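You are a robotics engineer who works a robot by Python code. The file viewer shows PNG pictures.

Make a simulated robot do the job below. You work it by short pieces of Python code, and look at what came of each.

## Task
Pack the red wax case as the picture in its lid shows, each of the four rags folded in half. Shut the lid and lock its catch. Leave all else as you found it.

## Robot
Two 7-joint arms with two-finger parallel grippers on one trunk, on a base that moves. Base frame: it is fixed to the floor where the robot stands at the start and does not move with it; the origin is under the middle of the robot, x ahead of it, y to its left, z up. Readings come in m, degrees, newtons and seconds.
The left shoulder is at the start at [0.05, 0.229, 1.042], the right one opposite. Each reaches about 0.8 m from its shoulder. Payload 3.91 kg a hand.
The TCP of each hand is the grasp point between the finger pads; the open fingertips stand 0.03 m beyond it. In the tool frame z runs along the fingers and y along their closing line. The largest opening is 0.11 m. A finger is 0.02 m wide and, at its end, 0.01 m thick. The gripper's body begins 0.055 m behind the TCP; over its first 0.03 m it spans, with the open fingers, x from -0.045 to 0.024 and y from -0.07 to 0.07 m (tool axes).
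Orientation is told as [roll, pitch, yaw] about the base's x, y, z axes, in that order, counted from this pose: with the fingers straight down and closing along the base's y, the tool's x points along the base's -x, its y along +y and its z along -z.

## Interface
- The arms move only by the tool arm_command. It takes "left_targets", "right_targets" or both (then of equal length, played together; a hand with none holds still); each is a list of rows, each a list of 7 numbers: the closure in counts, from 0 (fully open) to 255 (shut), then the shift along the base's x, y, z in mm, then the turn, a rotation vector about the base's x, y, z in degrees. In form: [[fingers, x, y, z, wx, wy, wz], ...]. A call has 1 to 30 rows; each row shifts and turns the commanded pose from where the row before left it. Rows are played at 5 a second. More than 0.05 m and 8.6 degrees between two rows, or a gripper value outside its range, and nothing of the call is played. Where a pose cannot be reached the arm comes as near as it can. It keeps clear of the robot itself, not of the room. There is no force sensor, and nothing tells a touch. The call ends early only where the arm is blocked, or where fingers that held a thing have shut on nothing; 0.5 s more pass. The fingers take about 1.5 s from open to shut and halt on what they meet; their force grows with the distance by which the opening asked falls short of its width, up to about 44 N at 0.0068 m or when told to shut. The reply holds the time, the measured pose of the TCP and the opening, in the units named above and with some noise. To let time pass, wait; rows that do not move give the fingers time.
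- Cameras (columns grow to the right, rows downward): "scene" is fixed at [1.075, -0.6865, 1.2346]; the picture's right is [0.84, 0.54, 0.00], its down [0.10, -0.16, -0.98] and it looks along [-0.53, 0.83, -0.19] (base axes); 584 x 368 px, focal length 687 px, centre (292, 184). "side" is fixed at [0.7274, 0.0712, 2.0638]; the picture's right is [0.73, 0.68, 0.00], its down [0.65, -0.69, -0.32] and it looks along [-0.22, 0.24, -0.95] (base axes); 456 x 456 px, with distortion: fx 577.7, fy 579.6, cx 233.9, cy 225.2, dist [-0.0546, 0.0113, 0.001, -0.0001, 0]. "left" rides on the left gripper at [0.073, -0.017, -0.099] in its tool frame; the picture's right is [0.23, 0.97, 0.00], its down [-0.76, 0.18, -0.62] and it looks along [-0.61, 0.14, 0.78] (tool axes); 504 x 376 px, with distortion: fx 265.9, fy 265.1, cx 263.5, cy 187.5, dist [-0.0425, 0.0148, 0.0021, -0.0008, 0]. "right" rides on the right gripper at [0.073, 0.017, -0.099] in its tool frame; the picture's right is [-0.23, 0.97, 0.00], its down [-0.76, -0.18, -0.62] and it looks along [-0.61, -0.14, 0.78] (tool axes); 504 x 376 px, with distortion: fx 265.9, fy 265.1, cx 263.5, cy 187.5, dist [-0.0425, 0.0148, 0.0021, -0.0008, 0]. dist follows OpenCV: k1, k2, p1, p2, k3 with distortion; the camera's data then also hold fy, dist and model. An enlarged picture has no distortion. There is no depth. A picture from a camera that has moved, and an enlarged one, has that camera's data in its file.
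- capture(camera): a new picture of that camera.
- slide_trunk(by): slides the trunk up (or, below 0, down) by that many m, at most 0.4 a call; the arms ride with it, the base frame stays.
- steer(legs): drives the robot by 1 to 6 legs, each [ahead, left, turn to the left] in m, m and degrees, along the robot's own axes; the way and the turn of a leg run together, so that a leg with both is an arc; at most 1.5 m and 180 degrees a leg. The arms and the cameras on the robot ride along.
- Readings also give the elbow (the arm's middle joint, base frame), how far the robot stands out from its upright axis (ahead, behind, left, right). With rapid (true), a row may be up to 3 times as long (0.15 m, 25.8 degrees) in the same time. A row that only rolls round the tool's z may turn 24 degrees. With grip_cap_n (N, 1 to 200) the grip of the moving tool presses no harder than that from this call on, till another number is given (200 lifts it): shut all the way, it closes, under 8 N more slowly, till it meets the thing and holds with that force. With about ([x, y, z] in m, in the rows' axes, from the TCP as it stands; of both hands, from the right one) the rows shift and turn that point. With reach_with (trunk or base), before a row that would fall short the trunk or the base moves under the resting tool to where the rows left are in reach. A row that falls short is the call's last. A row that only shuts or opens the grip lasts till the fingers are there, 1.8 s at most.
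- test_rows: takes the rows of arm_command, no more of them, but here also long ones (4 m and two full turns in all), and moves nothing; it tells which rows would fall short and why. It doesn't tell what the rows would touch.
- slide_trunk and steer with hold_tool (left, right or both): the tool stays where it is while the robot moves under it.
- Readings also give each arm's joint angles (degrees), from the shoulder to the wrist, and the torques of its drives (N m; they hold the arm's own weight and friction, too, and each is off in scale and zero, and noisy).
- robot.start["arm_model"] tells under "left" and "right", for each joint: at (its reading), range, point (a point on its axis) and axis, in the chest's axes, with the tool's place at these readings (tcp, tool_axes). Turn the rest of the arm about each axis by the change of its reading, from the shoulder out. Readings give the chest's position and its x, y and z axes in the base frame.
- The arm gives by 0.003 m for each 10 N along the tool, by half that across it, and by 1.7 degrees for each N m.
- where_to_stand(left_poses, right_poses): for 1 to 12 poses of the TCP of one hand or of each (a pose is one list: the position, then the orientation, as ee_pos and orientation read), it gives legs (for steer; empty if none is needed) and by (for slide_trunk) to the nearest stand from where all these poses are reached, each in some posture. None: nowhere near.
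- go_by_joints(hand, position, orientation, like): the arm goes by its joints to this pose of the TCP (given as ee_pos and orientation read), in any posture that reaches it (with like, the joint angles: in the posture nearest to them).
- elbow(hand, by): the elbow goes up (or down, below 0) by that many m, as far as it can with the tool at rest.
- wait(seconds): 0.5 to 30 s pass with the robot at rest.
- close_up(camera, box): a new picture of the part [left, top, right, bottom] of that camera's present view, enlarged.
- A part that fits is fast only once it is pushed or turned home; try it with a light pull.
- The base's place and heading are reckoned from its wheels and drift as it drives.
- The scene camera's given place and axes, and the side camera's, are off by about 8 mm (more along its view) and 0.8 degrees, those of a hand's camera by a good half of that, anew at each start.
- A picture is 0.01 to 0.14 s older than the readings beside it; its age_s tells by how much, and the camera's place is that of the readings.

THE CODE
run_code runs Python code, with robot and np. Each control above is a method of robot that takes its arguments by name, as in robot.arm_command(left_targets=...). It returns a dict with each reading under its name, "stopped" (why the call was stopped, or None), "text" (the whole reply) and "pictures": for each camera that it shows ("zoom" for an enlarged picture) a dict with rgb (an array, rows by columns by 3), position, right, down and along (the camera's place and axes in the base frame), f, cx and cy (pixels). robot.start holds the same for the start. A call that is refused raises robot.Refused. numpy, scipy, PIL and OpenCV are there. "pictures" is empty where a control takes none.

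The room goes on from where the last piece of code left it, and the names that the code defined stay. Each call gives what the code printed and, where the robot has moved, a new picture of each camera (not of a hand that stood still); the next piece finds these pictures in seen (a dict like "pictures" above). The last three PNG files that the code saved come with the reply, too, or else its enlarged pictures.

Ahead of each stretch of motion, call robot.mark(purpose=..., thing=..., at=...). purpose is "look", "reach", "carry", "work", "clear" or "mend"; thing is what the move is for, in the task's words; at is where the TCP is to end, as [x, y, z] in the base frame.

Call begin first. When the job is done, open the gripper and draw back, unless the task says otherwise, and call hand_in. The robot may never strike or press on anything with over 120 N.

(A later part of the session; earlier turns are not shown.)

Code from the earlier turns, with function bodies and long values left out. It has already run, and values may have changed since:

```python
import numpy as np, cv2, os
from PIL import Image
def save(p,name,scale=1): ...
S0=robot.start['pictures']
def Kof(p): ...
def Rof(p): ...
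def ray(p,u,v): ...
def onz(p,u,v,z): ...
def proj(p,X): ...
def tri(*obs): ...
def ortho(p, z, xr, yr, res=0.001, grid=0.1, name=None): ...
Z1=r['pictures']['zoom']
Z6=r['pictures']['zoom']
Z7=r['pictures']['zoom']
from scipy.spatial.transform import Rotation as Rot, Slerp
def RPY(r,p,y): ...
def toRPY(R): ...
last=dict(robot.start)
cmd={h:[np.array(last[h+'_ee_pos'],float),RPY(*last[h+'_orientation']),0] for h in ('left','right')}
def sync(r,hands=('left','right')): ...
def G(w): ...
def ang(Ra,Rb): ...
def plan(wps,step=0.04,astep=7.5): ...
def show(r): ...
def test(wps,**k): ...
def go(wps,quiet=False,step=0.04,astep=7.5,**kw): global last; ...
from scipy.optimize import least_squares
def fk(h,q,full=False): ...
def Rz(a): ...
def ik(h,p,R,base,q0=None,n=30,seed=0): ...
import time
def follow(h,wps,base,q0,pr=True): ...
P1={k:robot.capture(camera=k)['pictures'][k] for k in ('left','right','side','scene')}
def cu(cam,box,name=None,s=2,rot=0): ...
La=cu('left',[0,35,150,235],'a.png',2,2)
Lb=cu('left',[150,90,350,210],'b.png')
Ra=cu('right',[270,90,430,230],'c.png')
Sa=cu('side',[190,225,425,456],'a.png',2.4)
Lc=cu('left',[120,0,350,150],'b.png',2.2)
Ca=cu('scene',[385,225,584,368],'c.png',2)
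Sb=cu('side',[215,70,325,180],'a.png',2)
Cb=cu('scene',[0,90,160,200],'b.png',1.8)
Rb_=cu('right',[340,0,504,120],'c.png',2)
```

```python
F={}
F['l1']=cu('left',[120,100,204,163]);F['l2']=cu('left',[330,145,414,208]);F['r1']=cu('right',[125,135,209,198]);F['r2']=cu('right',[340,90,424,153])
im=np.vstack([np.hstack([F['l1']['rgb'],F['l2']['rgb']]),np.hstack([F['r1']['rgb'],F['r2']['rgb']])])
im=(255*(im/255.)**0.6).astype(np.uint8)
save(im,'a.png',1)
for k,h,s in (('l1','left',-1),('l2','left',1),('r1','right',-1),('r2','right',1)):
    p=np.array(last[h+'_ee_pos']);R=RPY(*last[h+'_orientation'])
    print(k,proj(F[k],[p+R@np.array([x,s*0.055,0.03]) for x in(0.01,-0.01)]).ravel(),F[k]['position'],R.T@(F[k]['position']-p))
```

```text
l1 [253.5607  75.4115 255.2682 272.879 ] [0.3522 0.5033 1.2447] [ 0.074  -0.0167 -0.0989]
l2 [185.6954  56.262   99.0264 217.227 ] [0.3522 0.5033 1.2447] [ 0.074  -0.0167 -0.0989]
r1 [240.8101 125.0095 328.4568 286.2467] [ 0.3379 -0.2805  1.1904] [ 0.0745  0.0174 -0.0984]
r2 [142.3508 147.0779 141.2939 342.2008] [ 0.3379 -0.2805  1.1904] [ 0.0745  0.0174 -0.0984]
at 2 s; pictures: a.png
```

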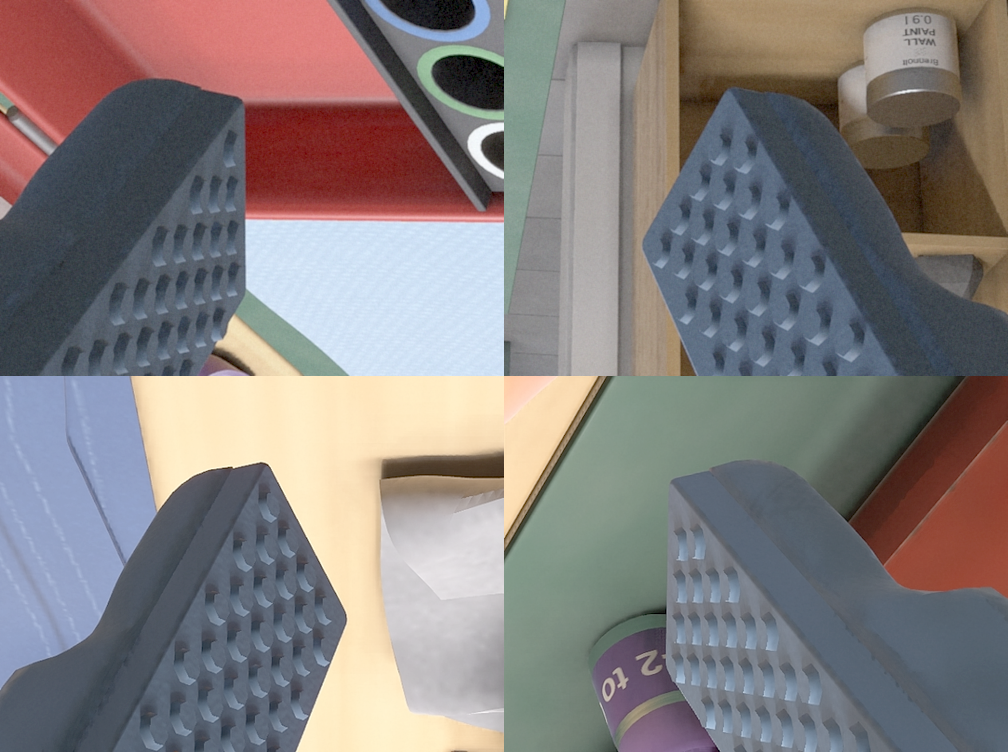

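```python
CT={'left':np.array([0.074,-0.0167,-0.0989]),'right':np.array([0.074,0.0167,-0.0989])}
def camR_tool(h):
    p=S0[h]; return (Rof(p)@RPY(*robot.start[h+'_orientation']))  # rows: right,down,along in tool axes
CR={h:camR_tool(h) for h in ('left','right')}
print(CR)
OBS=[]; KNOWN=[]; POSES={}
def addobs(cam,pose,pic,s,d,sig=1.0):
    for k,(u,v) in d.items(): OBS.append((cam,pose,pic,(u+0.5)/s-0.5,(v+0.5)/s-0.5,k,sig))
def corr(pic,cam,dc,dp=None):
    q=dict(pic); R=Rof(pic); pos=np.array(pic['position'],float)
    pos=pos+R.T@dc[:3]; R=Rot.from_rotvec(dc[3:]).as_matrix()@R
    if dp is not None:
        pos=pos+dp[:3]; R=R@Rot.from_rotvec(dp[3:]).as_matrix().T
    q['position']=pos;q['right'],q['down'],q['along']=R; return q
addobs('side',None,Sa,2.4,dict(tg=(504,104),tr=(408,192),ty=(642,203),tw=(552,323),tb=(610,429),hy=(115,431),hr=(180,516),hp=(246,603),hb=(313,692),hg=(382,783),hw=(452,876),bs_f0=(270,331),bs_b0=(205,381),bs_f1=(414,517),bs_b1=(350,567),cs_f0=(475,595),cs_b0=(410,644),cs_f1=(584,736),cs_b1=(518,787),yr_b0=(623,941),yr_f0=(1074,610),br_f0=(558,1024),kn0=(459,394),kn1=(498,442)))
addobs('left','L1',Lc,2.2,dict(tr=(669,201),tg=(883,164),ty=(949,373),tw=(752,422),tb=(744,523),hr=(237,357),hp=(298,454),hb=(349,534),hg=(392,602),hw=(429,661),bs_b0=(301,253),bs_b1=(419,479),bs_f1=(503,477),bs_f0=(402,246),cs_b0=(456,551),cs_b1=(511,649),cs_f1=(580,649),cs_f0=(534,549),yr_f0=(1037,678),kn0=(617,388),kn1=(633,460)))
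addobs('scene',None,Ca,2,dict(tg=(236,80),ty=(451,107),tw=(394,159),tb=(527,198),cs_b0=(362,329),cs_f0=(427,299),cs_f1=(662,356),cs_b1=(602,388),bs_f1=(299,268),bs_b1=(232,296),yr_b0=(880,645),br_f0=(841,711)))
addobs('right','R1',Rb_,2,dict(tj=(368,113)))
addobs('right','R0',S0['right'],2.2,dict(tj=(458,255),hg0=(610,383),hg1=(613,433)),sig=0.7)
addobs('side',None,Z6,2,dict(hg0=(598,233),hg1=(691,368)),sig=2)
addobs('left','L1',La,2,dict(hg0=(1008-797,752-657),hg1=(1008-728,752-597)),sig=2)
addobs('left','L0',S0['left'],2.2,dict(hy=(289,498),tc=(680,513)),sig=0.7)
addobs('side',None,S0['side'],2.5,dict(tc=(785,545)),sig=0.7)
def toolpt(rd,h,v): return np.array(rd[h+'_ee_pos'])+RPY(*rd[h+'_orientation'])@np.array(v)
# (cam,pose of cam,pic,u,v,hand,readings,tool point,pose of hand)
for k,h,s,uv in (('l1','left',-1,[(243,97),(246,295)]),('l2','left',1,[(227,86),(137,243)]),('r1','right',-1,[(267,85),(348,239)]),('r2','right',1,[(167,103),(162,296)])):
    for x,(u,v) in zip((0.01,-0.01),uv): KNOWN.append((h,None,F[k],u,v,h,last,(x,s,1),None,3))
KNOWN.append(('side',None,Sb,738/2,596/2,'left',last,(-0.01,1,1),'L1',1.5)); KNOWN.append(('side',None,Sb,226/2,731/2,'left',last,(-0.01,-1,1),'L1',1.5))
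KNOWN.append(('scene',None,Cb,162/1.8,609/1.8,'right',last,(0.01,1,1),'R1',1.5)); KNOWN.append(('scene',None,Cb,240/1.8,585/1.8,'right',last,(-0.01,1,1),'R1',1.5))
KNOWN.append(('side',None,Z7,437/2,572/2,'right',robot.start,(-0.01,1,1),'R0',4)); KNOWN.append(('side',None,Z7,560/2,54/2,'left',robot.start,(-0.01,-1,1),'L0',4))
CAL={};PT={};PC={}
def BA(same_z=(),verbose=True):
    cams=['side','scene','left','right']; poses=sorted({o[1] for o in OBS if o[1]}|{k[8] for k in KNOWN if k[8]})
    from collections import Counter
    cnt=Counter(o[5] for o in OBS); names=[k for k in cnt if cnt[k]>1]
    x0=np.r_[np.zeros(24),np.zeros(6*len(poses)),np.zeros(2),np.zeros(6),np.concatenate([tri(*[(o[2],o[3],o[4]) for o in OBS if o[5]==k])[0] for k in names])]
    def un(x):
        c={k:x[6*i:6*i+6] for i,k in enumerate(cams)};n=24
        p={k:x[n+6*i:n+6*i+6].copy() for i,k in enumerate(poses)};n+=6*len(poses)
        f=x[n:n+2];n+=2; a={'L':x[n:n+3],'R':x[n+3:n+6]};n+=6
        return c,p,f,a,{k:x[n+3*i:n+3*i+3] for i,k in enumerate(names)}
    def res(x):
        c,p,f,a,P=un(x);r=[];cache={}
        pp={k:np.r_[p[k][:3]+a[k[0]],p[k][3:]] for k in p}
        for cam,pose,pic,u,v,k,sig in OBS:
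            if k not in P: continue
            if id(pic) not in cache: cache[id(pic)]=corr(pic,cam,c[cam],pp.get(pose))
            r+=list((proj(cache[id(pic)],P[k])[0]-(u,v))/sig)
        for cam,pose,pic,u,v,h,rd,tp,hp,sig in KNOWN:
            X=toolpt(rd,h,(tp[0],tp[1]*(rd[h+'_gripper_width']/2+f[0]),0.03+f[1]))+(pp[hp][:3] if hp else 0)
            r+=list((proj(corr(pic,cam,c[cam]),X)[0]-(u,v))/sig)
        for k in cams:
            s=(0.006,0.006,0.012,0.01,0.01,0.01) if k in('side','scene') else (0.003,0.003,0.006,0.006,0.006,0.006)
            r+=list(c[k]/s)
        for k in poses: r+=list(p[k]/(0.0015,0.0015,0.0015,0.005,0.005,0.005))
        r+=list(f/0.0008)+list(a['L']/0.002)+list(a['R']/0.002)
        for g in same_z:
            z=np.array([P[k][2] for k in g]); r+=list((z-z.mean())/0.0005)
        return np.array(r)
    s=least_squares(res,x0,x_scale=0.003,loss='soft_l1',f_scale=2,max_nfev=25)
    c,p,f,a,P=un(s.x); CAL.update(c);PT.update(P);PC.update({k:np.r_[p[k][:3]+a[k[0]],p[k][3:]] for k in p})
    if verbose:
        print('rms',np.sqrt(np.mean(s.fun**2)),'finger',f*1000,'arm',a)
        for k in cams: print(k,c[k][:3]*1000,np.degrees(c[k][3:]))
        for k in poses: print(k,PC[k][:3]*1000,np.degrees(PC[k][3:]))
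        for k in names: print(k,P[k])
        i=0
        for o in OBS:
            if o[5] in P:
                if np.abs(s.fun[i:i+2]).max()>2: print('big',o[0],o[1],o[5],s.fun[i:i+2])
                i+=2
        print('known',np.round(s.fun[i:i+2*len(KNOWN)],1))
SZ=[['tg','tr','ty','tw','tb'],['hy','hr','hp','hb','hg','hw','bs_f0','bs_b0','bs_f1','bs_b1','cs_f0','cs_b0','cs_f1','cs_b1'],['yr_b0','yr_f0','br_f0','tc','tj']]
t=time.time();BA(SZ);print(time.time()-t)
```

```text
{'left': array([[ 0.2262,  0.9741, -0.0002],
       [-0.7606,  0.1765, -0.6248],
       [-0.6086,  0.1415,  0.7808]]), 'right': array([[-0.2275,  0.9738, -0.0011],
       [-0.7606, -0.1784, -0.6242],
       [-0.608 , -0.1412,  0.7813]])}
rms 0.45717045850404536 finger [1.457  0.3247] arm {'L': array([-0.0002, -0.0021, -0.0017]), 'R': array([-0.0007,  0.0012,  0.0009])}
side [  4.9913  -1.9772 -20.7238] [ 0.1441 -0.2371  0.284 ]
scene [ 5.7088 -1.7788 -1.367 ] [-0.5822  0.3741 -0.1461]
left [-1.5212 -2.4375  2.9044] [-0.2017  0.0436 -0.1049]
right [-2.3095  4.1307 -4.1313] [ 0.2311 -0.0349  0.0297]
L0 [-1.1844 -2.3839 -2.6706] [0.2205 0.4367 0.1252]
L1 [ 0.7721 -2.982  -1.6532] [-0.0786 -0.1499 -0.1466]
R0 [-0.5278  1.7621  0.9512] [-0.0639  0.0134  0.0123]
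R1 [-1.18    1.3757  1.3583] [ 0.2273 -0.0486  0.0578]
tg [0.5966 0.4283 0.909 ]
tr [0.5925 0.3657 0.9092]
ty [0.6732 0.4354 0.9092]
tw [0.6803 0.3652 0.9093]
tb [0.7307 0.347  0.9093]
hy [0.5712 0.1956 0.9051]
hr [0.6172 0.1885 0.9049]
hp [0.6644 0.181  0.905 ]
hb [0.7112 0.1734 0.905 ]
hg [0.7581 0.1658 0.905 ]
hw [0.8051 0.1581 0.905 ]
bs_f0 [0.59   0.2752 0.9051]
bs_b0 [0.5847 0.2398 0.905 ]
bs_f1 [0.6926 0.2584 0.9049]
bs_b1 [0.6868 0.2234 0.9051]
cs_f0 [0.7349 0.2516 0.905 ]
cs_b0 [0.729  0.2168 0.9051]
cs_f1 [0.8073 0.2399 0.905 ]
cs_b1 [0.8016 0.2053 0.9052]
yr_b0 [0.8802 0.1927 0.856 ]
yr_f0 [0.9369 0.4414 0.8561]
br_f0 [0.8821 0.1479 0.8562]
kn0 [0.67   0.3151 0.8938]
kn1 [0.6981 0.3106 0.9008]
tj [ 0.4747 -0.0807  0.856 ]
hg0 [0.5485 0.0002 0.921 ]
hg1 [ 0.5868 -0.0058  0.9214]
tc [0.5722 0.5145 0.8561]
known [-0.  -0.3 -0.1  0.3  0.  -0.8 -0.2  0.8 -0.4 -0.8  0.5  1.1 -0.4 -0.
  0.2 -0.  -0.  -0.6  0.3  0.4 -1.1  0.6  1.3 -0.6 -1.   0.5  1.6 -1. ]
10.337671279907227
at 2 s; pictures: none, as the robot has not moved
```

```python
def C(pic,cam,pose=None): return corr(pic,cam,CAL[cam],PC.get(pose))
TH=-9.15; O=np.array([0.5722,0.5145,0]); U=np.array([np.cos(np.radians(TH)),np.sin(np.radians(TH)),0]); V=np.array([U[1],-U[0],0]); ZT=0.856
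def T(u,v,z): return O+u*U+v*V+np.array([0,0,z])
def uv(X): X=np.array(X); return np.array([(X-O)@U,(X-O)@V,X[2]])
for k in PT: print(k,uv(PT[k]))
print('purple top scene',uv(onz(C(Z1,'scene'),526/2,597/2,0.909)))
print('purple tri',[uv(x) if i==0 else x for i,x in enumerate(tri((C(Z1,'scene'),526/2,597/2),(C(Ra,'right','R1'),603/2,358/2)))])
lb=C(Lb,'left','L1')
for k,(a,b) in dict(y_f1=(888,479),y_b1=(520,458),b_f1=(477,460),b_b1=(150,448),w_f0=(895,493),w_b0=(534,479),w_f1=(885,612),w_b1=(596,597),p_f0=(501,487),p_b0=(175,461),p_f1=(544,596),p_b1=(274,577),tab_f=(905,617),tab_b=(262,579)).items(): print(k,uv(onz(lb,a/2,b/2,ZT)))
print('b_b0',uv(onz(C(Ra,'right','R1'),324/2,509/2,ZT)))
def orthoT(p,z,ur,vr,res=0.001,grid=0.05,name=None):
    # seen from the table's front: up = +v, left = +u
    vs=np.arange(vr[1],vr[0],-res); us=np.arange(ur[1],ur[0],-res)
    Vg,Ug=np.meshgrid(vs,us,indexing='ij')
    P=O+Ug.reshape(-1,1)*U+Vg.reshape(-1,1)*V+np.array([0,0,z])
    Xc=(P-np.array(p['position']))@Rof(p).T
    zc=np.maximum(Xc[:,2],1e-3); x=Xc[:,0]/zc;y=Xc[:,1]/zc
    d=np.array(p.get('dist',np.zeros(5)),float); r2=x*x+y*y
    k=1+d[0]*r2+d[1]*r2**2+d[4]*r2**3
    xd=x*k+2*d[2]*x*y+d[3]*(r2+2*x*x); yd=y*k+d[2]*(r2+2*y*y)+2*d[3]*x*y
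    u=p['f']*xd+p['cx']; v=p.get('fy',p['f'])*yd+p['cy']
    u[(Xc[:,2]<0.01)|(r2>3)]=-10
    im=cv2.remap(np.ascontiguousarray(p['rgb']),u.reshape(Ug.shape).astype(np.float32),v.reshape(Ug.shape).astype(np.float32),cv2.INTER_CUBIC)
    if grid:
        ov=im.copy()
        for g in np.arange(np.ceil(vr[0]/grid)*grid,vr[1],grid):
            r=int(round((vr[1]-g)/res)); cv2.line(ov,(0,r),(im.shape[1],r),(0,255,255),1)
        for g in np.arange(np.ceil(ur[0]/grid)*grid,ur[1],grid):
            c=int(round((ur[1]-g)/res)); cv2.line(ov,(c,0),(c,im.shape[0]),(0,255,255),1)
        im=cv2.addWeighted(im,0.7,ov,0.3,0)
        for g in np.arange(np.ceil(vr[0]/grid)*grid,vr[1],grid):
            r=int(round((vr[1]-g)/res)); cv2.putText(im,'%.2f'%g,(2,r-2),0,0.4,(0,0,0),3); cv2.putText(im,'%.2f'%g,(2,r-2),0,0.4,(255,255,255),1)
        for g in np.arange(np.ceil(ur[0]/grid)*grid,ur[1],grid):
            c=int(round((ur[1]-g)/res)); cv2.putText(im,'%.2f'%g,(c+2,12),0,0.4,(0,0,0),3); cv2.putText(im,'%.2f'%g,(c+2,12),0,0.4,(255,255,255),1)
    if name: Image.fromarray(im).save(name)
    return im
orthoT(lb,ZT,(0.25,1.0),(-0.05,0.65),res=0.0008,name='a.png')
orthoT(C(P1['side'],'side'),0.92,(-0.05,0.4),(0.15,0.62),res=0.0005,name='b.png')
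orthoT(C(P1['right'],'right','R1'),ZT,(-0.05,0.6),(0.4,1.0),res=0.0007,name='c.png');
```

```text
tg [0.0378 0.0812 0.909 ]
tr [0.0437 0.1437 0.9092]
ty [0.1123 0.062  0.9092]
tw [0.1304 0.1302 0.9093]
tb [0.1831 0.1402 0.9093]
hy [0.0497 0.315  0.9051]
hr [0.0963 0.3147 0.9049]
hp [0.144  0.3146 0.905 ]
hb [0.1915 0.3146 0.905 ]
hg [0.239  0.3147 0.905 ]
hw [0.2866 0.3148 0.905 ]
bs_f0 [0.0557 0.2334 0.9051]
bs_b0 [0.056  0.2693 0.905 ]
bs_f1 [0.1596 0.2337 0.9049]
bs_b1 [0.1594 0.2692 0.9051]
cs_f0 [0.2024 0.2337 0.905 ]
cs_b0 [0.2021 0.269  0.9051]
cs_f1 [0.2758 0.2337 0.905 ]
cs_b1 [0.2756 0.2688 0.9052]
yr_b0 [0.3552 0.2687 0.856 ]
yr_f0 [0.3717 0.0141 0.8561]
br_f0 [0.3642 0.3126 0.8562]
kn0 [0.1283 0.1813 0.8938]
kn1 [0.1567 0.1813 0.9008]
tj [-0.0016  0.6031  0.856 ]
hg0 [0.0584 0.5115 0.921 ]
hg1 [0.0972 0.5114 0.9214]
tc [ 0.     -0.      0.8561]
purple top scene [0.1935 0.5388 0.909 ]
purple tri [array([0.1976, 0.5448, 0.9105]), [0.0017, 0.0017]]
y_f1 [0.6236 0.0266 0.856 ]
y_b1 [0.6121 0.2803 0.856 ]
b_f1 [0.6182 0.3133 0.856 ]
b_b1 [0.6191 0.5699 0.856 ]
w_f0 [0.6462 0.0208 0.856 ]
w_b0 [0.6474 0.2773 0.856 ]
w_f1 [0.8983 0.0162 0.856 ]
w_b1 [0.9036 0.2714 0.856 ]
p_f0 [0.6645 0.3061 0.856 ]
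p_b0 [0.6411 0.56   0.856 ]
p_f1 [0.9094 0.321  0.856 ]
p_b1 [0.9004 0.5835 0.856 ]
tab_f [ 0.9085 -0.0012  0.856 ]
tab_b [0.9084 0.599  0.856 ]
b_b0 [0.3664 0.5671 0.856 ]
at 2 s; pictures: a.png, b.png, c.png
```

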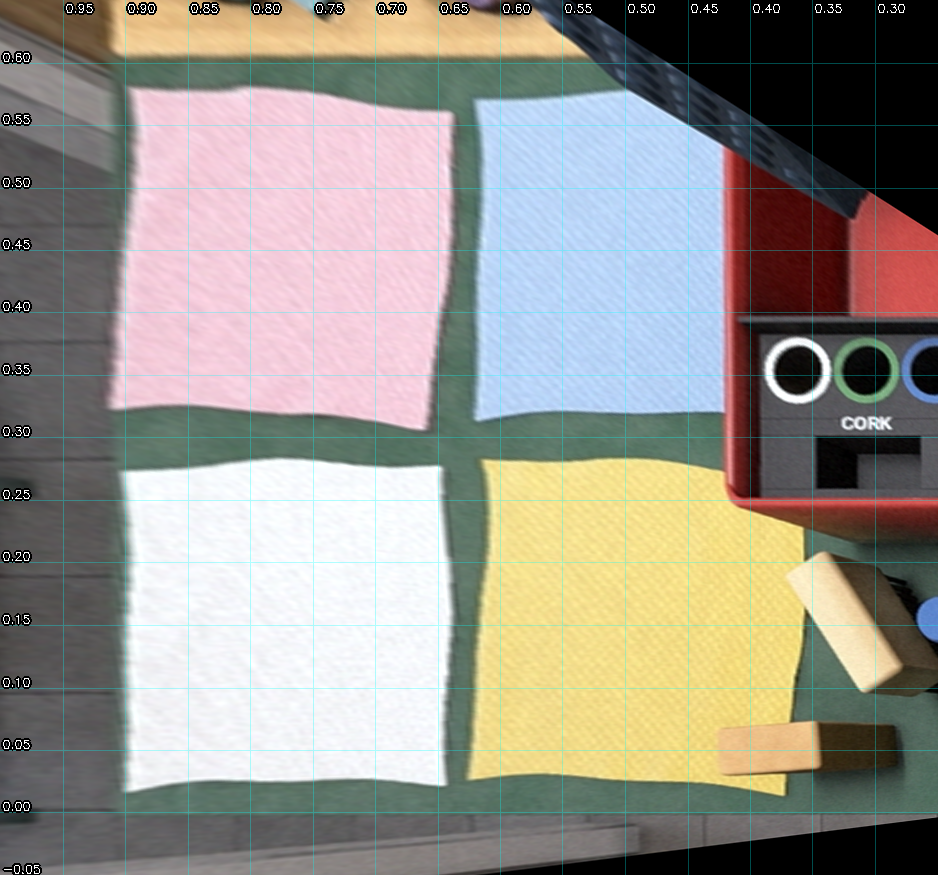

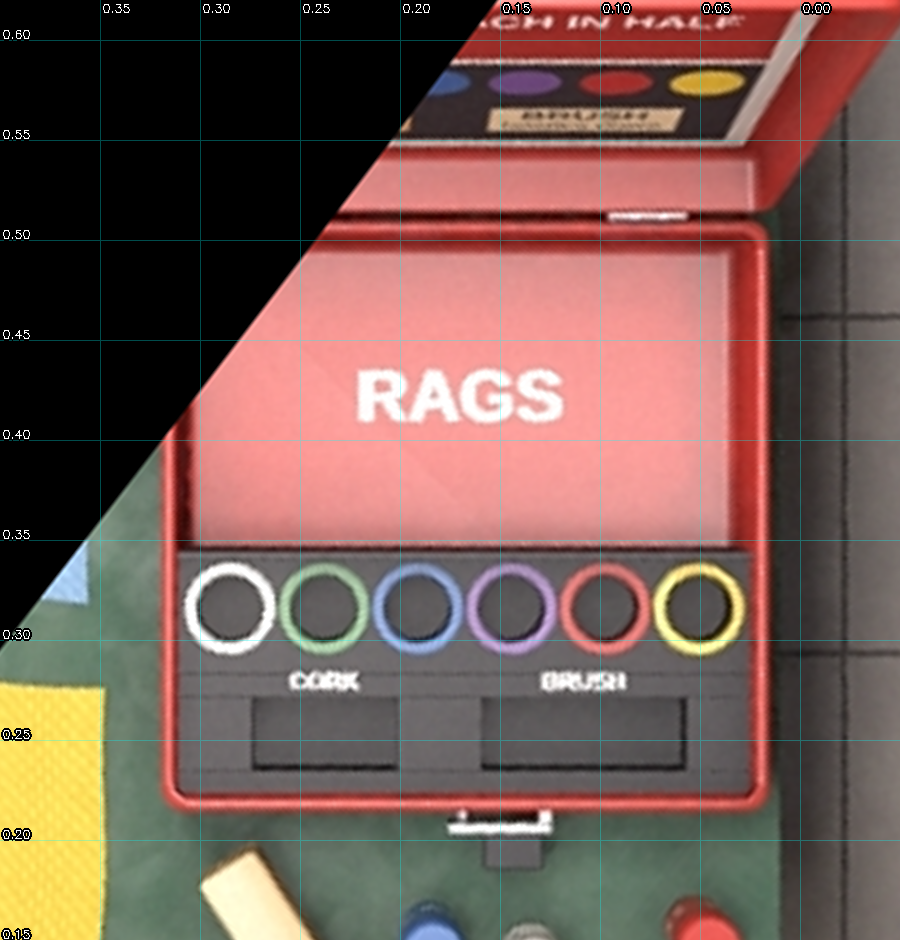

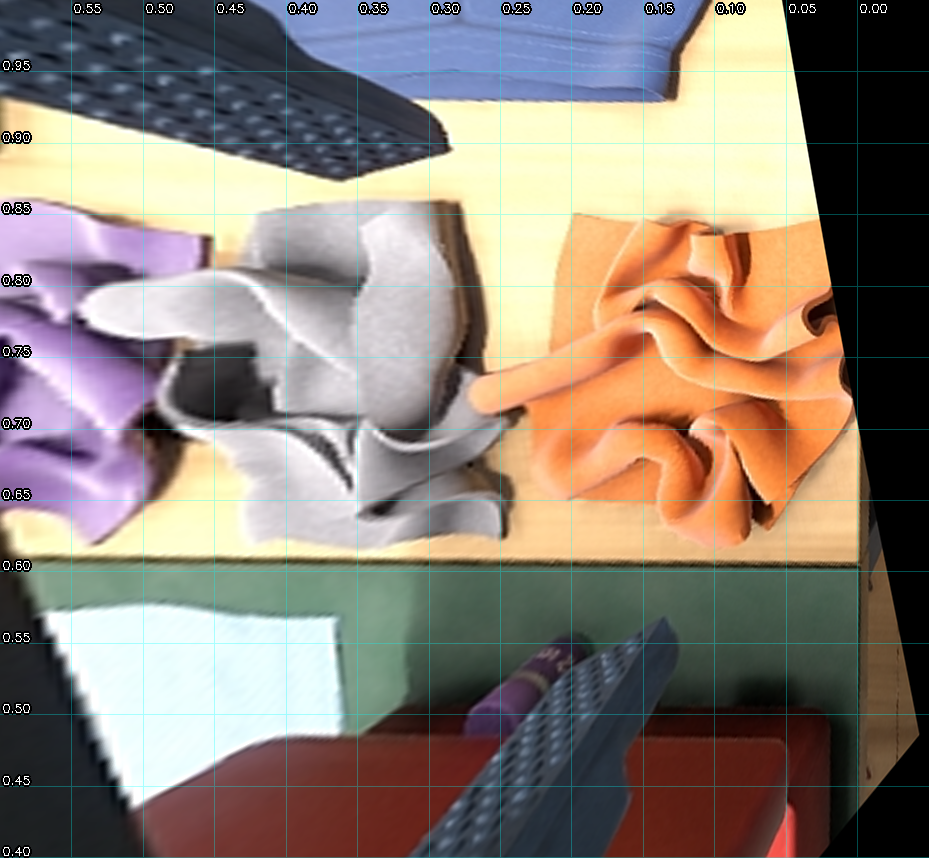

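```python
l1=C(P1['left'],'left','L1'); r1=C(P1['right'],'right','R1'); r0=C(S0['right'],'right','R0'); l0=C(S0['left'],'left','L0'); sdc=C(P1['side'],'side'); scc=C(P1['scene'],'scene')
def onu(p,a,b,u):
    o,w=ray(p,a,b); return uv(o+w*(u-uv(o)[0])/(w@U))
def onv(p,a,b,v):
    o,w=ray(p,a,b); return uv(o+w*(v-uv(o)[1])/(w@V))
print('shelf',[uv(onz(l1,a/2.2,b/2.2,0)) for a,b in [(783,303),(915,305)]],'cabinet',[uv(onz(l1,a/2.2,b/2.2,0)) for a,b in [(985,365),(1108,245)]])
print('cab left0',[uv(onz(l0,a/2.2,b/2.2,0)) for a,b in [(1012,380),(1108,290),(990,445)]])
print('side cab',[uv(onz(sdc,a/2.5,b/2.5,0)) for a,b in [(985,80),(1140,240),(935,60),(460,225),(800,0)]])
# knees
z7=C(Z7,'side')
for z in (0.3,0.35,0.4,0.45): print(z,[onz(z7,a/2,b/2,z)[:2] for a,b in [(537,455),(460,540),(150,826)]],[onz(sdc,a,b,z)[:2] for a,b in [(132,263),(115,283),(59,341),(38,358)]])
# lid: outer face silhouette edges in the scene camera, on the planes of its two ends
print('lid u-high outer edge',[onu(scc,a/2,b/2,0.314) for a,b in [(730,195),(748,450),(770,722)]])
print('lid u-high rim edge',[onu(scc,a/2,b/2,0.319) for a,b in [(767,178),(785,430),(805,695)]])
print('lid u-low outer edge',[onu(scc,a/2,b/2,0.021) for a,b in [(321,175),(355,380),(392,595)]])
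print('lid bottom edge', uv(tri((C(Z1,'scene'),5/2,385/2),(C(Rb_,'right','R1'),680/2,436/2))[0]))
# orange cloth
print('orange',[ (uv(x[0]),x[1]) for x in [tri((r1,575/2.2,325/2.2),(scc,128,353)),tri((r1,527/2.2,222/2.2),(r0,222/2.2,440/2.2)),tri((r1,650/2.2,183/2.2),(sdc,60,430))]])
# shelves under the table
print('shelf edges',[ (uv(x[0]),x[1]) for x in [tri((l0,603/2.2,300/2.2),(r0,993/2.2,105/2.2)),tri((l0,230/2.2,170/2.2),(r0,560/2.2,127/2.2)),tri((l0,597/2.2,222/2.2),(r0,883/2.2,65/2.2)),tri((l0,318/2.2,117/2.2),(r0,563/2.2,82/2.2))]])
orthoT(r0,ZT,(-0.05,0.6),(0.4,1.0),res=0.0007,name='c.png');
```

```text
shelf [array([ 1.8115, -0.2374,  0.    ]), array([ 1.8046, -0.7057,  0.    ])] cabinet [array([ 2.2768, -1.1422,  0.    ]), array([ 1.4389, -1.1256,  0.    ])]
cab left0 [array([ 0.0297, -1.1401,  0.    ]), array([-0.2526, -1.1433,  0.    ]), array([ 0.2237, -1.2663,  0.    ])]
side cab [array([-0.6031, -1.1196,  0.    ]), array([-0.2111, -1.1106,  0.    ]), array([-0.6867, -1.0775,  0.    ]), array([-0.9174, -0.2211,  0.    ]), array([-0.9269, -0.9712,  0.    ])]
0.3 [array([0.1852, 0.1982]), array([0.1916, 0.1077]), array([ 0.1836, -0.2078])] [array([0.1775, 0.2008]), array([0.1858, 0.119 ]), array([ 0.1937, -0.1239]), array([ 0.1858, -0.2024])]
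0.35 [array([0.2006, 0.1946]), array([0.2068, 0.1067]), array([ 0.1991, -0.2   ])] [array([0.1931, 0.1972]), array([0.2012, 0.1176]), array([ 0.2089, -0.1184]), array([ 0.2011, -0.1947])]
0.4 [array([0.216 , 0.1911]), array([0.222 , 0.1056]), array([ 0.2145, -0.1922])] [array([0.2087, 0.1936]), array([0.2165, 0.1163]), array([ 0.224 , -0.1129]), array([ 0.2165, -0.1871])]
0.45 [array([0.2314, 0.1875]), array([0.2372, 0.1046]), array([ 0.2299, -0.1844])] [array([0.2243, 0.1899]), array([0.2319, 0.1149]), array([ 0.2392, -0.1075]), array([ 0.2319, -0.1794])]
lid u-high outer edge [array([0.314 , 0.5822, 1.1984]), array([0.314 , 0.564 , 1.0735]), array([0.314 , 0.5396, 0.9227])]
lid u-high rim edge [array([0.319 , 0.5598, 1.2055]), array([0.319 , 0.5395, 1.08  ]), array([0.319 , 0.5145, 0.9308])]
lid u-low outer edge [array([0.021 , 0.5929, 1.2   ]), array([0.021 , 0.5728, 1.0721]), array([0.021 , 0.5484, 0.9243])]
lid bottom edge [0.0209 0.5392 0.9168]
orange [(array([0.157 , 0.7501, 0.9537]), [0.003, 0.003]), (array([0.1118, 0.787 , 0.9024]), [0.0078, 0.0078]), (array([0.0599, 0.7044, 0.9137]), [0.0245, 0.0245])]
shelf edges [(array([0.0125, 0.0533, 0.4758]), [0.0036, 0.0036]), (array([0.0116, 0.5465, 0.4816]), [0.003, 0.003]), (array([0.0143, 0.0511, 0.1674]), [0.003, 0.003]), (array([0.0144, 0.5482, 0.1725]), [0.0053, 0.0053])]
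at 2 s; pictures: c.png
```

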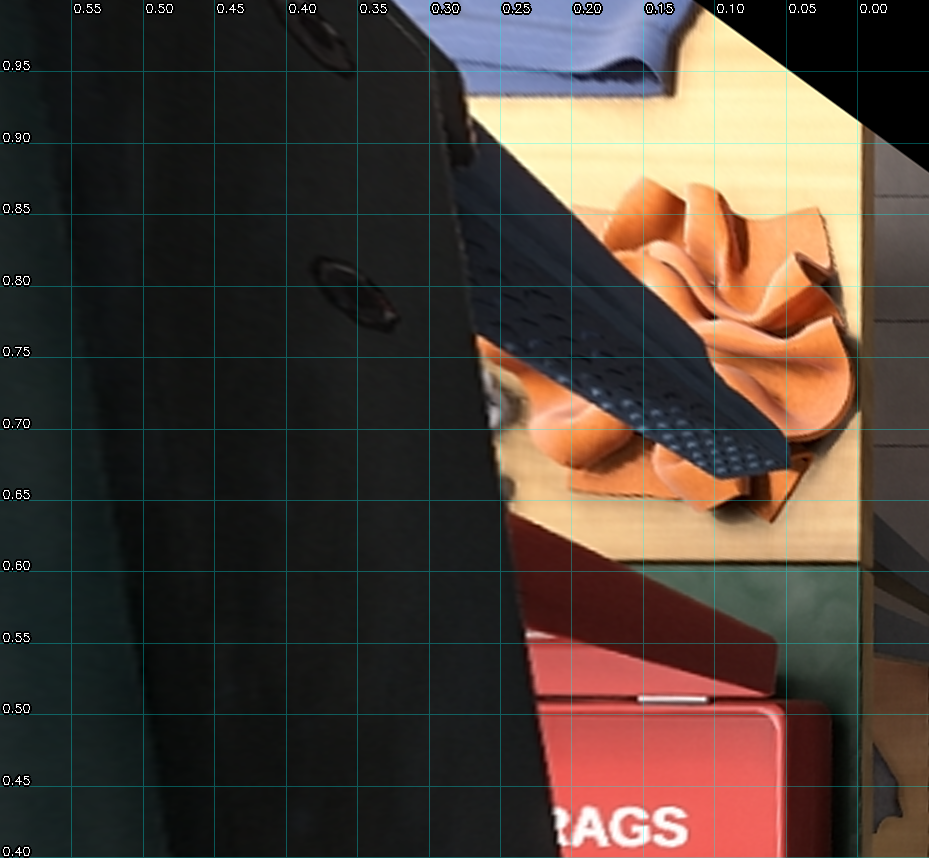

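```python
B0=(0,0,0,1.042)
Rp=RPY(0,-55,77); dp=Rp[:,2]
tin=T(0.197,0.541,0.894); pg=tin-0.017*dp; print(pg,uv(pg))
pre=pg-0.07*dp+np.array([0,0,0.02])
for p in (pg,pre):
    print(p); [print('  ',o) for o in ik('right',p,Rp,B0,n=20)]
w=[dict(right=([0.53,-0.25,1.10],RPY(0,-55,25),None)),dict(right=([0.62,-0.19,1.05],RPY(0,-58,55),None)),dict(right=(pre,Rp,G(0.06))),dict(right=(pg,Rp,None))]
test(w); 
for i in range(1,5): follow('right',w[:i],B0,last['right_joint angles'])
```

```text
[ 0.6775 -0.0645  0.9038] [0.1961 0.5549 0.9038]
[ 0.6775 -0.0645  0.9038]
   (33.3, array([ 84.,  16., -80.,  35., -50.,  65., 110.]), array([ 0.352, -0.295,  1.014]), np.float64(0.0))
   (33.2, array([ 75.,  12., -47.,  35.,  98., -74., -66.]), array([ 0.35 , -0.277,  0.978]), np.float64(0.0))
   (6.9, array([ 96., -16., 122.,  35., 117.,  84.,  80.]), array([ 0.352, -0.159,  1.065]), np.float64(0.0))
   (4.9, array([ 91., -18., 103.,  35., -46., -89., -97.]), array([ 0.351, -0.151,  1.043]), np.float64(0.0))
   (3.0, array([ 101.,    9., -143.,   35., -161.,  -60.,  -90.]), array([ 0.355, -0.267,  1.085]), np.float64(0.0))
[ 0.6646 -0.1204  0.9639]
   (41.1, array([ 90.,  25., -82.,  43., -47.,  69., 114.]), array([ 0.339, -0.343,  1.045]), np.float64(0.0))
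   (35.7, array([ 79.,  20., -48.,  43., 102., -79., -61.]), array([ 0.343, -0.323,  0.999]), np.float64(0.0))
   (9.8, array([105., -13., 125.,  43., 110.,  92.,  77.]), array([ 0.348, -0.174,  1.111]), np.float64(0.0))
   (8.0, array([ 102.,  -15.,  115.,   43.,  -60.,  -96., -101.]), array([ 0.349, -0.166,  1.097]), np.float64(0.0))
   (1.1, array([ 110.,   17., -144.,   43., -163.,  -64.,  -89.]), array([ 0.337, -0.309,  1.13 ]), np.float64(0.0))
{'right': 17} right hand would fall short: row 8, 9, 10, 11, 12, 13, 14 (row 8: joint 7 at its end (1 is at the shoulder); short by 0.008 m and 2.0 degrees; another posture of the arm reaches the last pose; with reach_with the robot looks for a place from which the rows are in reach)
right worst margin 15.5 err 0 end (15.5, array([ 122.,   66.,  -97.,  109.,  -90.,   55., -156.]), array([ 0.173, -0.504,  1.117]), np.float64(0.0))
right worst margin 0.0 err 62.7 end (0.0, array([ 102.,   53.,  -89.,   96.,  -90.,   40., -172.]), array([ 0.249, -0.464,  1.086]), np.float64(62.7))
right worst margin 0.0 err 98.9 end (0.0, array([ 111.,   16., -147.,   43., -160.,  -64.,  -90.]), array([ 0.337, -0.306,  1.133]), np.float64(0.0))
right worst margin 0.0 err 98.9 end (1.6, array([ 101.,    9., -145.,   35., -158.,  -60.,  -91.]), array([ 0.355, -0.265,  1.087]), np.float64(0.0))
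at 2 s; pictures: scene, side
```

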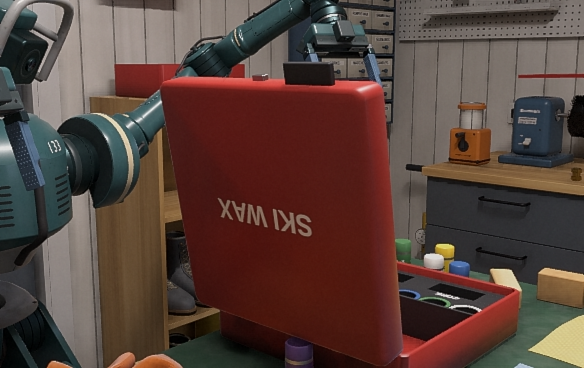

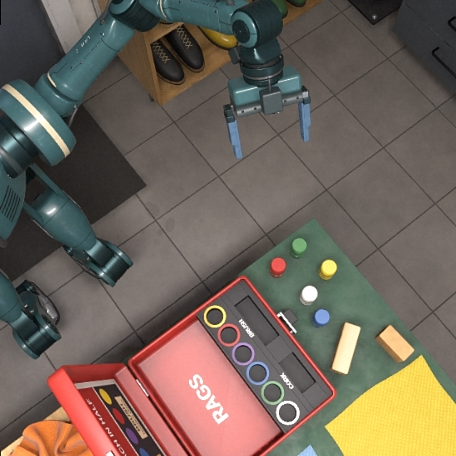

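```python
def jpath(h,q0,q1,base,n=10):
    Rb=Rz(base[2]); c=np.array([base[0],base[1],base[3]])
    for s in np.linspace(0,1,n+1):
        q=np.array(q0)*(1-s)+np.array(q1)*s; P,R,pts=fk(h,q,True)
        P=Rb@P+c;R=Rb@R
        print(round(s,1),'tcp',uv(P).round(3),'wrist',uv(Rb@pts[5]+c).round(3),'elbow',uv(Rb@pts[3]+c).round(3),'cam',uv(P+R@np.array([0.09,0,-0.1])).round(3))
pa=T(0.17,0.69,1.06); Ra_=RPY(0,-55,75); print(pa)
o=ik('right',pa,Ra_,B0,q0=[110,35,-85,65,135,-75,-55])[0]; print(o)
jpath('right',last['right_joint angles'],o[1],B0)
qa=o[1]
for p in (pre,pg):
    o=ik('right',p,Rp,B0,q0=o[1])[0]; print(o)
# later poses from the front stand
def BT(u,v,z,dh=0): p=T(u,v,0); return (p[0],p[1],TH-90+dh,z)
HD=TH-90
for h,s in (('right',1),('left',-1)):
    print(h,'rag pinch'); [print('  ',o) for o in ik(h,T(0.49-s*0.108,0.15,0.886),RPY(0,0,HD+90*s),BT(0.49,-0.2,1.14),n=16)]
    print(h,'far rag pinch'); [print('  ',o) for o in ik(h,T(0.49-s*0.108,0.443,0.886),RPY(0,0,HD+90*s),BT(0.49,-0.17,1.14),n=16)]
```

```text
[ 0.6303 -0.1938  1.06  ]
(26.7, array([101.,  37., -86.,  52., 137., -75., -60.]), array([ 0.304, -0.4  ,  1.094]), np.float64(0.0))
0.0 tcp [-0.006  0.796  1.12 ] wrist [-0.059  0.82   1.3  ] elbow [-0.222  1.038  1.173] cam [-0.112  0.844  1.187]
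0.1 tcp [-0.012  0.713  1.143] wrist [-0.035  0.821  1.298] elbow [-0.21  1.03  1.17] cam [-0.109  0.788  1.199]
0.2 tcp [-0.008  0.655  1.203] wrist [-0.011  0.822  1.293] elbow [-0.199  1.021  1.166] cam [-0.1    0.743  1.246]
0.3 tcp [0.024 0.634 1.277] wrist [0.012 0.824 1.285] elbow [-0.187  1.012  1.161] cam [-0.066  0.727  1.313]
0.4 tcp [0.085 0.651 1.332] wrist [0.036 0.825 1.275] elbow [-0.175  1.003  1.155] cam [-0.001  0.747  1.369]
0.5 tcp [0.163 0.691 1.343] wrist [0.058 0.827 1.263] elbow [-0.164  0.993  1.147] cam [0.084 0.792 1.383]
0.6 tcp [0.233 0.731 1.303] wrist [0.08  0.83  1.248] elbow [-0.154  0.984  1.139] cam [0.165 0.84  1.342]
0.7 tcp [0.273 0.752 1.224] wrist [0.101 0.832 1.231] elbow [-0.144  0.974  1.129] cam [0.219 0.871 1.258]
0.8 tcp [0.271 0.746 1.138] wrist [0.12  0.835 1.211] elbow [-0.135  0.965  1.118] cam [0.23  0.872 1.159]
0.9 tcp [0.231 0.718 1.075] wrist [0.138 0.839 1.189] elbow [-0.126  0.955  1.106] cam [0.203 0.85  1.08 ]
1.0 tcp [0.17  0.689 1.054] wrist [0.154 0.842 1.164] elbow [-0.119  0.945  1.093] cam [0.156 0.822 1.039]
(27.0, array([ 92.,  25., -86.,  43., 137., -68., -68.]), array([ 0.339, -0.344,  1.051]), np.float64(0.0))
(27.2, array([ 86.,  16., -86.,  35., 137., -63., -72.]), array([ 0.353, -0.296,  1.023]), np.float64(0.0))
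right rag pinch
   (21.8, array([ 86.,  38., -99., 122.,  81., -82.,  -4.]), array([0.642, 0.395, 1.12 ]), np.float64(0.0))
   (0.0, array([ 126.,   15., -143.,  122.,  -73.,   39.,  172.]), array([0.746, 0.381, 1.305]), np.float64(0.1))
   (0.0, array([  67.,   37.,  -78.,  122., -107.,   98.,  172.]), array([0.646, 0.412, 1.041]), np.float64(0.0))
right far rag pinch
   (32.8, array([ 86.,  10., -97.,  45., -87.,  82., 125.]), array([0.768, 0.293, 1.117]), np.float64(0.0))
   (29.8, array([ 83.,  10., -89.,  45.,  85., -85., -55.]), array([0.767, 0.294, 1.103]), np.float64(0.0))
left rag pinch
   (21.7, array([  88.,   37., -101.,  122.,   82.,  -81.,   -4.]), array([1.435, 0.266, 1.126]), np.float64(0.0))
   (0.0, array([ 126.,   15., -143.,  122.,  -73.,   39.,  172.]), array([1.332, 0.287, 1.305]), np.float64(0.1))
   (0.0, array([  67.,   37.,  -78.,  122., -107.,   98.,  172.]), array([1.437, 0.285, 1.041]), np.float64(0.0))
left far rag pinch
   (32.8, array([ 86.,  10., -97.,  45., -87.,  82., 125.]), array([1.285, 0.209, 1.117]), np.float64(0.0))
   (29.8, array([ 83.,  10., -89.,  45.,  85., -85., -55.]), array([1.286, 0.211, 1.103]), np.float64(0.0))
at 2 s; pictures: none, as the robot has not moved
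```

```python
Rp=RPY(0,55,-103); dp=Rp[:,2]; print(Rp)
pg=tin-0.017*dp
pre=pg-0.085*dp+np.array([0,0,0.015])
Rm=Slerp([0,1],Rot.from_matrix([cmd['right'][1],Rp]))(0.7).as_matrix()
w=[dict(right=(T(0.15,0.72,1.07),Rm,G(0.062))),dict(right=(pre,Rp,None))]
test(w+[dict(right=(pg,Rp,None))]); print(uv(pre))
def trace(h,wps,base,q0,every=2):
    rows,cur=plan([{**{k:v for k,v in w.items() if k not in('left','right')},h:w.get(h,(None,None,None))} for w in wps])
    p=cmd[h][0].copy();R=cmd[h][1].copy();q=np.array(q0,float)
    for i,r in enumerate(rows[h]):
        p=p+np.array(r[1:4])/1000;R=Rot.from_rotvec(r[4:7],degrees=True).as_matrix()@R
        o=ik(h,p,R,base,q0=q)[0];q=o[1]
        if i%every==0 or i==len(rows[h])-1: print(i,'tcp',uv(p).round(3),'wrist',uv(p-0.19*R[:,2]).round(3),'elb',uv(o[2]).round(2),'cam',uv(p+R@np.array([0.09,0,-0.1])).round(3),q,o[0],o[3])
    return q
trace('right',w+[dict(right=(pg,Rp,None))],B0,last['right_joint angles'])
```

```text
[[ 0.129   0.9744  0.1843]
 [ 0.5589 -0.225   0.7982]
 [ 0.8192  0.     -0.5736]]
{'right': 22} every row is in reach
[0.1914 0.6244 0.9675]
0 tcp [0.006 0.79  1.116] wrist [-0.038  0.818  1.299] elb [-0.21  1.03  1.18] cam [-0.1    0.831  1.188] [ 133.   54. -100.   95.  -68.   98. -146.] 17.5 0.0
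2 tcp [0.03  0.778 1.108] wrist [0.004 0.816 1.293] elb [-0.2   1.01  1.18] cam [-0.072  0.807  1.191] [ 130.   49. -101.   86.  -63.   97. -138.] 17.9 0.0
4 tcp [0.054 0.766 1.101] wrist [0.044 0.818 1.283] elb [-0.18  0.99  1.18] cam [-0.041  0.785  1.195] [ 126.   45. -102.   77.  -58.   96. -131.] 18.6 0.0
6 tcp [0.078 0.755 1.093] wrist [0.081 0.823 1.271] elb [-0.16  0.97  1.17] cam [-0.006  0.766  1.197] [ 123.   41. -102.   67.  -53.   96. -123.] 19.0 0.0
8 tcp [0.102 0.743 1.085] wrist [0.114 0.828 1.255] elb [-0.14  0.95  1.16] cam [0.031 0.749 1.199] [ 119.   37. -102.   58.  -49.   96. -116.] 19.4 0.0
10 tcp [0.126 0.732 1.078] wrist [0.142 0.835 1.237] elb [-0.13  0.93  1.15] cam [0.069 0.737 1.2  ] [ 115.   34. -102.   48.  -44.   95. -109.] 20.0 0.0
12 tcp [0.15 0.72 1.07] wrist [0.165 0.84  1.217] elb [-0.12  0.91  1.14] cam [0.109 0.727 1.198] [ 111.   29. -102.   38.  -39.   94. -101.] 20.8 0.0
14 tcp [0.164 0.688 1.036] wrist [0.174 0.822 1.17 ] elb [-0.11  0.91  1.12] cam [0.137 0.701 1.167] [ 107.   29. -101.   41.  -35.   85.  -90.] 29.6 0.0
16 tcp [0.178 0.656 1.002] wrist [0.179 0.802 1.123] elb [-0.1  0.9  1.1] cam [0.164 0.677 1.134] [ 102.   28. -101.   43.  -32.   76.  -81.] 39.3 0.0
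18 tcp [0.191 0.624 0.968] wrist [0.181 0.78  1.076] elb [-0.1   0.89  1.08] cam [0.189 0.655 1.099] [  97.   27. -101.   44.  -29.   66.  -72.] 42.1 0.0
20 tcp [0.195 0.578 0.925] wrist [0.184 0.733 1.034] elb [-0.09  0.86  1.05] cam [0.192 0.608 1.056] [  93.   20. -101.   40.  -29.   62.  -74.] 37.7 0.0
21 tcp [0.196 0.555 0.904] wrist [0.186 0.71  1.013] elb [-0.09  0.83  1.04] cam [0.194 0.585 1.035] [  90.   16. -100.   35.  -29.   61.  -75.] 33.3 0.0
at 2 s; pictures: scene, side
```

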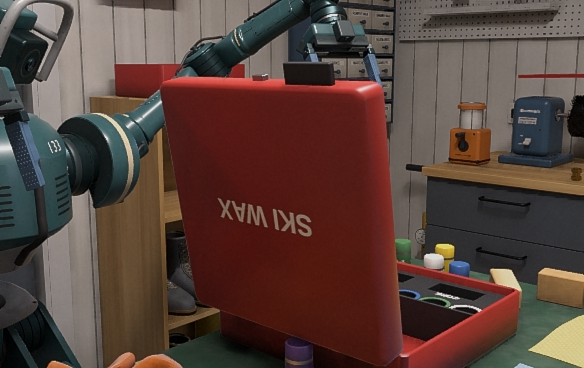

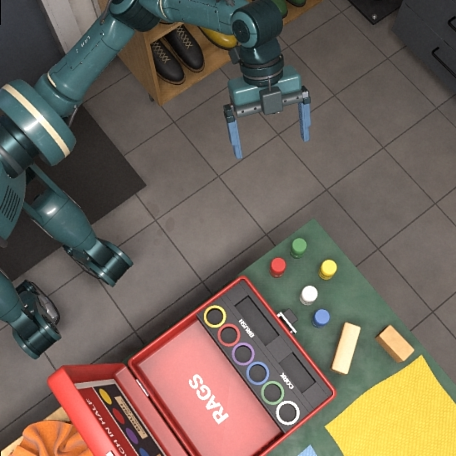

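```python
robot.mark(purpose='reach',thing='purple wax tin',at=[float(x) for x in pg])
r=go(w)
R2=robot.capture(camera='right')['pictures']['right']; rd2=dict(last)
c=C(R2,'right','R1'); print(proj(c,[T(0.197,0.541,z) for z in (ZT,0.909)]))
R2z=cu('right',[180,20,380,170],'a.png')
```

```text
t 6.4 stopped: None
left [0.4599, 0.4599, 1.2003] [-0.1, -32.1, -29.8] w 0.11 err mm [-0.1 -0.1  0.3] q [-14.4, 123.9, 35.3, 66.1, 132.5, -89.5, -28.5] elbow [0.111, 0.48, 1.216]
right [0.6624, -0.1336, 0.9681] [0.1, 55.2, -102.8] w 0.0617 err mm [ 0.5 -1.2  0.6] q [97.0, 26.7, -100.1, 43.5, -29.1, 66.2, -72.6] elbow [0.334, -0.351, 1.0741]
base [0.0013, -0.0017, -0.0] chest [-0.0, 0.0001, 1.043] out [0.71, 0.3, 0.56, 0.41]
[[277.9163 130.669 ]
 [268.9767  99.2058]]
at 6 s; pictures: scene, right, side, a.png
```

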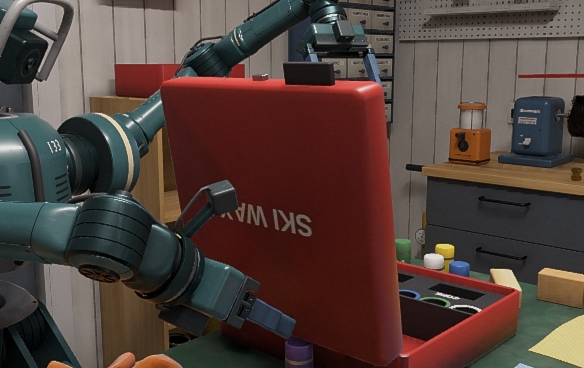

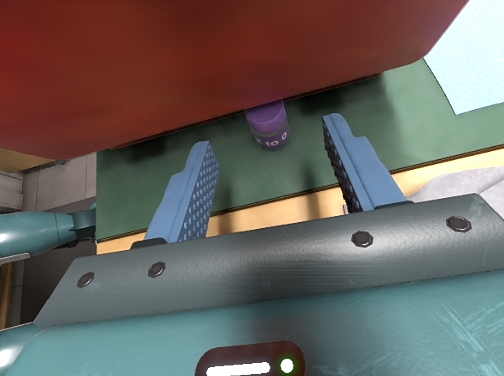

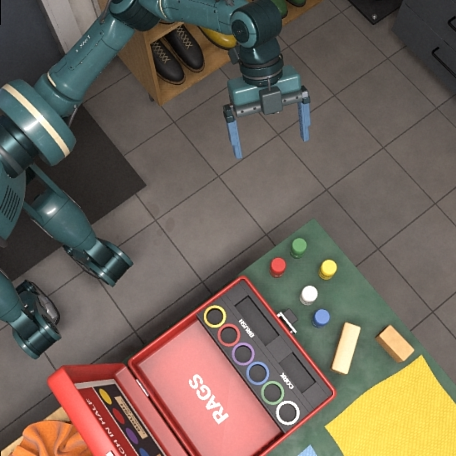

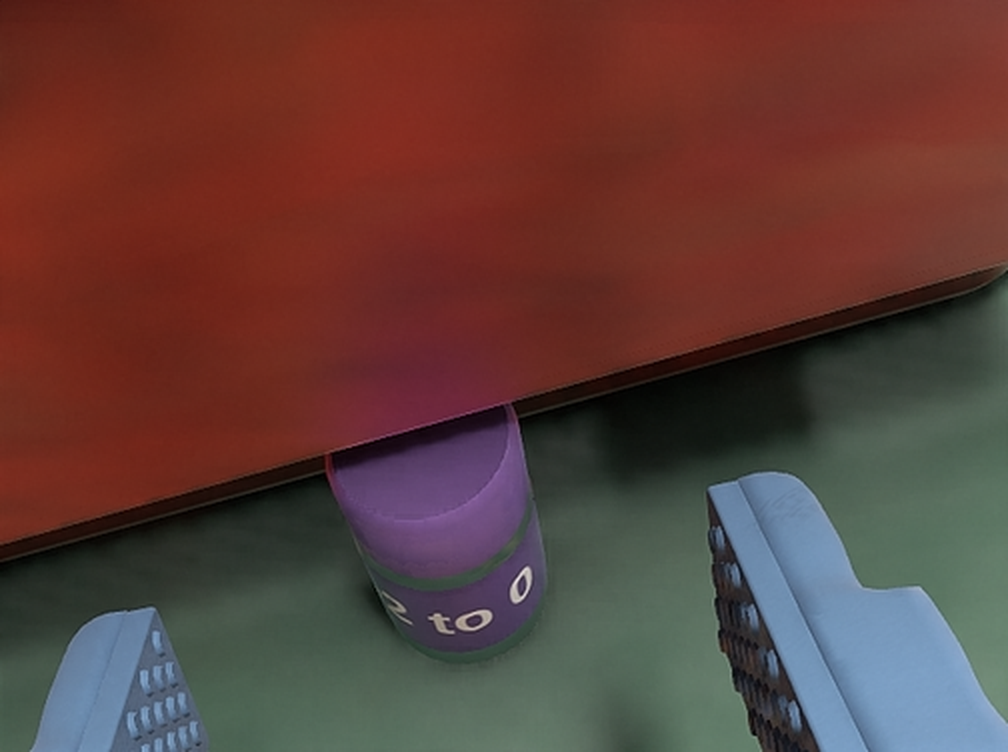

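```python
def circ(p,pts,z,s=2):
    X=np.array([uv(onz(p,(a+.5)/s-.5,(b+.5)/s-.5,z))[:2] for a,b in pts])
    f=least_squares(lambda c:np.linalg.norm(X-c[:2],axis=1)-c[2],np.r_[X.mean(0),0.015]); return f.x,np.abs(f.fun).max()
c=C(R2z,'right')
for dz in(-0.003,0,0.003):
    print(circ(c,[(335,465),(345,492),(370,513),(410,521),(455,511),(490,482),(507,440),(506,412)],0.909+dz),circ(c,[(410,640),(440,659),(470,662),(510,649),(537,618),(547,580)],ZT+dz))
print('lid edge',[uv(onz(c,a/2,b/2,0.917)) for a,b in[(0,543),(420,428),(1000,266)]])
Cc=cu('scene',[130,160,350,368],'a.png',1.8)
cc=C(Cc,'scene'); im=np.array(Image.open('a.png'))
p,R,_=cmd['right']
for v in [(0,0,0),(0.073,0.017,-0.099),(0.01,0.031,0.03),(-0.01,0.031,0.03),(-0.045,0,-0.055),(0,0,-0.19)]:
    a=proj(cc,toolpt(last,'right',v))[0]*1.8; cv2.circle(im,(int(a[0]),int(a[1])),4,(255,255,0),-1)
save(im,'a.png')
```

```text
(array([0.1927, 0.5471, 0.0145]), np.float64(0.00019213573870399507)) (array([0.1928, 0.5476, 0.0156]), np.float64(0.00023181970907225347))
(array([0.1928, 0.5491, 0.0143]), np.float64(0.00018895134939828952)) (array([0.1929, 0.5491, 0.0154]), np.float64(0.00022884779216713128))
(array([0.193 , 0.5512, 0.014 ]), np.float64(0.00018576696010874985)) (array([0.193 , 0.5507, 0.0152]), np.float64(0.00022587587526129264))
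lid edge [array([0.1246, 0.5516, 0.917 ]), array([0.1939, 0.5525, 0.917 ]), array([0.2808, 0.5532, 0.917 ])]
at 6 s; pictures: a.png
```

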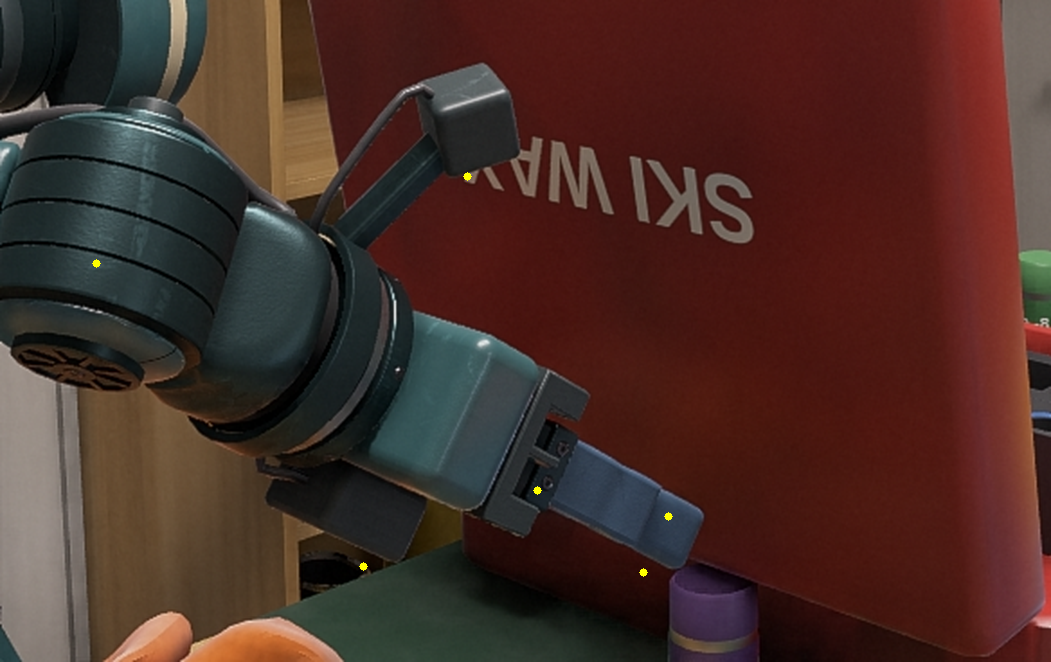

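```python
tin=T(0.1929,0.549,0.894); pg=tin-0.017*dp
robot.mark(purpose='reach',thing='purple wax tin',at=[float(x) for x in pg])
r=go([dict(right=(pg-0.025*dp,Rp,None),step=0.03),dict(right=(pg,Rp,None),step=0.0125),dict(right=(None,None,255))],grip_cap_n=20)
R3z=cu('right',[180,70,380,220],'a.png'); rd3=dict(last)
```

```text
t 9.7 stopped: None
left [0.46, 0.46, 1.2001] [-0.1, -32.1, -29.8] w 0.11 err mm [0.  0.  0.1] q [-14.4, 123.9, 35.3, 66.1, 132.5, -89.5, -28.5] elbow [0.111, 0.4801, 1.2149]
right [0.6723, -0.0725, 0.9041] [0.3, 55.2, -102.9] w 0.0307 err mm [ 0.1 -0.7  0.3] q [90.1, 18.9, -99.1, 39.8, -30.3, 59.2, -74.4] elbow [0.3499, -0.3111, 1.0399]
base [0.0013, -0.0017, -0.0] chest [0.0001, 0.0001, 1.0429] out [0.72, 0.3, 0.56, 0.37]
at 10 s; pictures: scene, right, side, a.png
```

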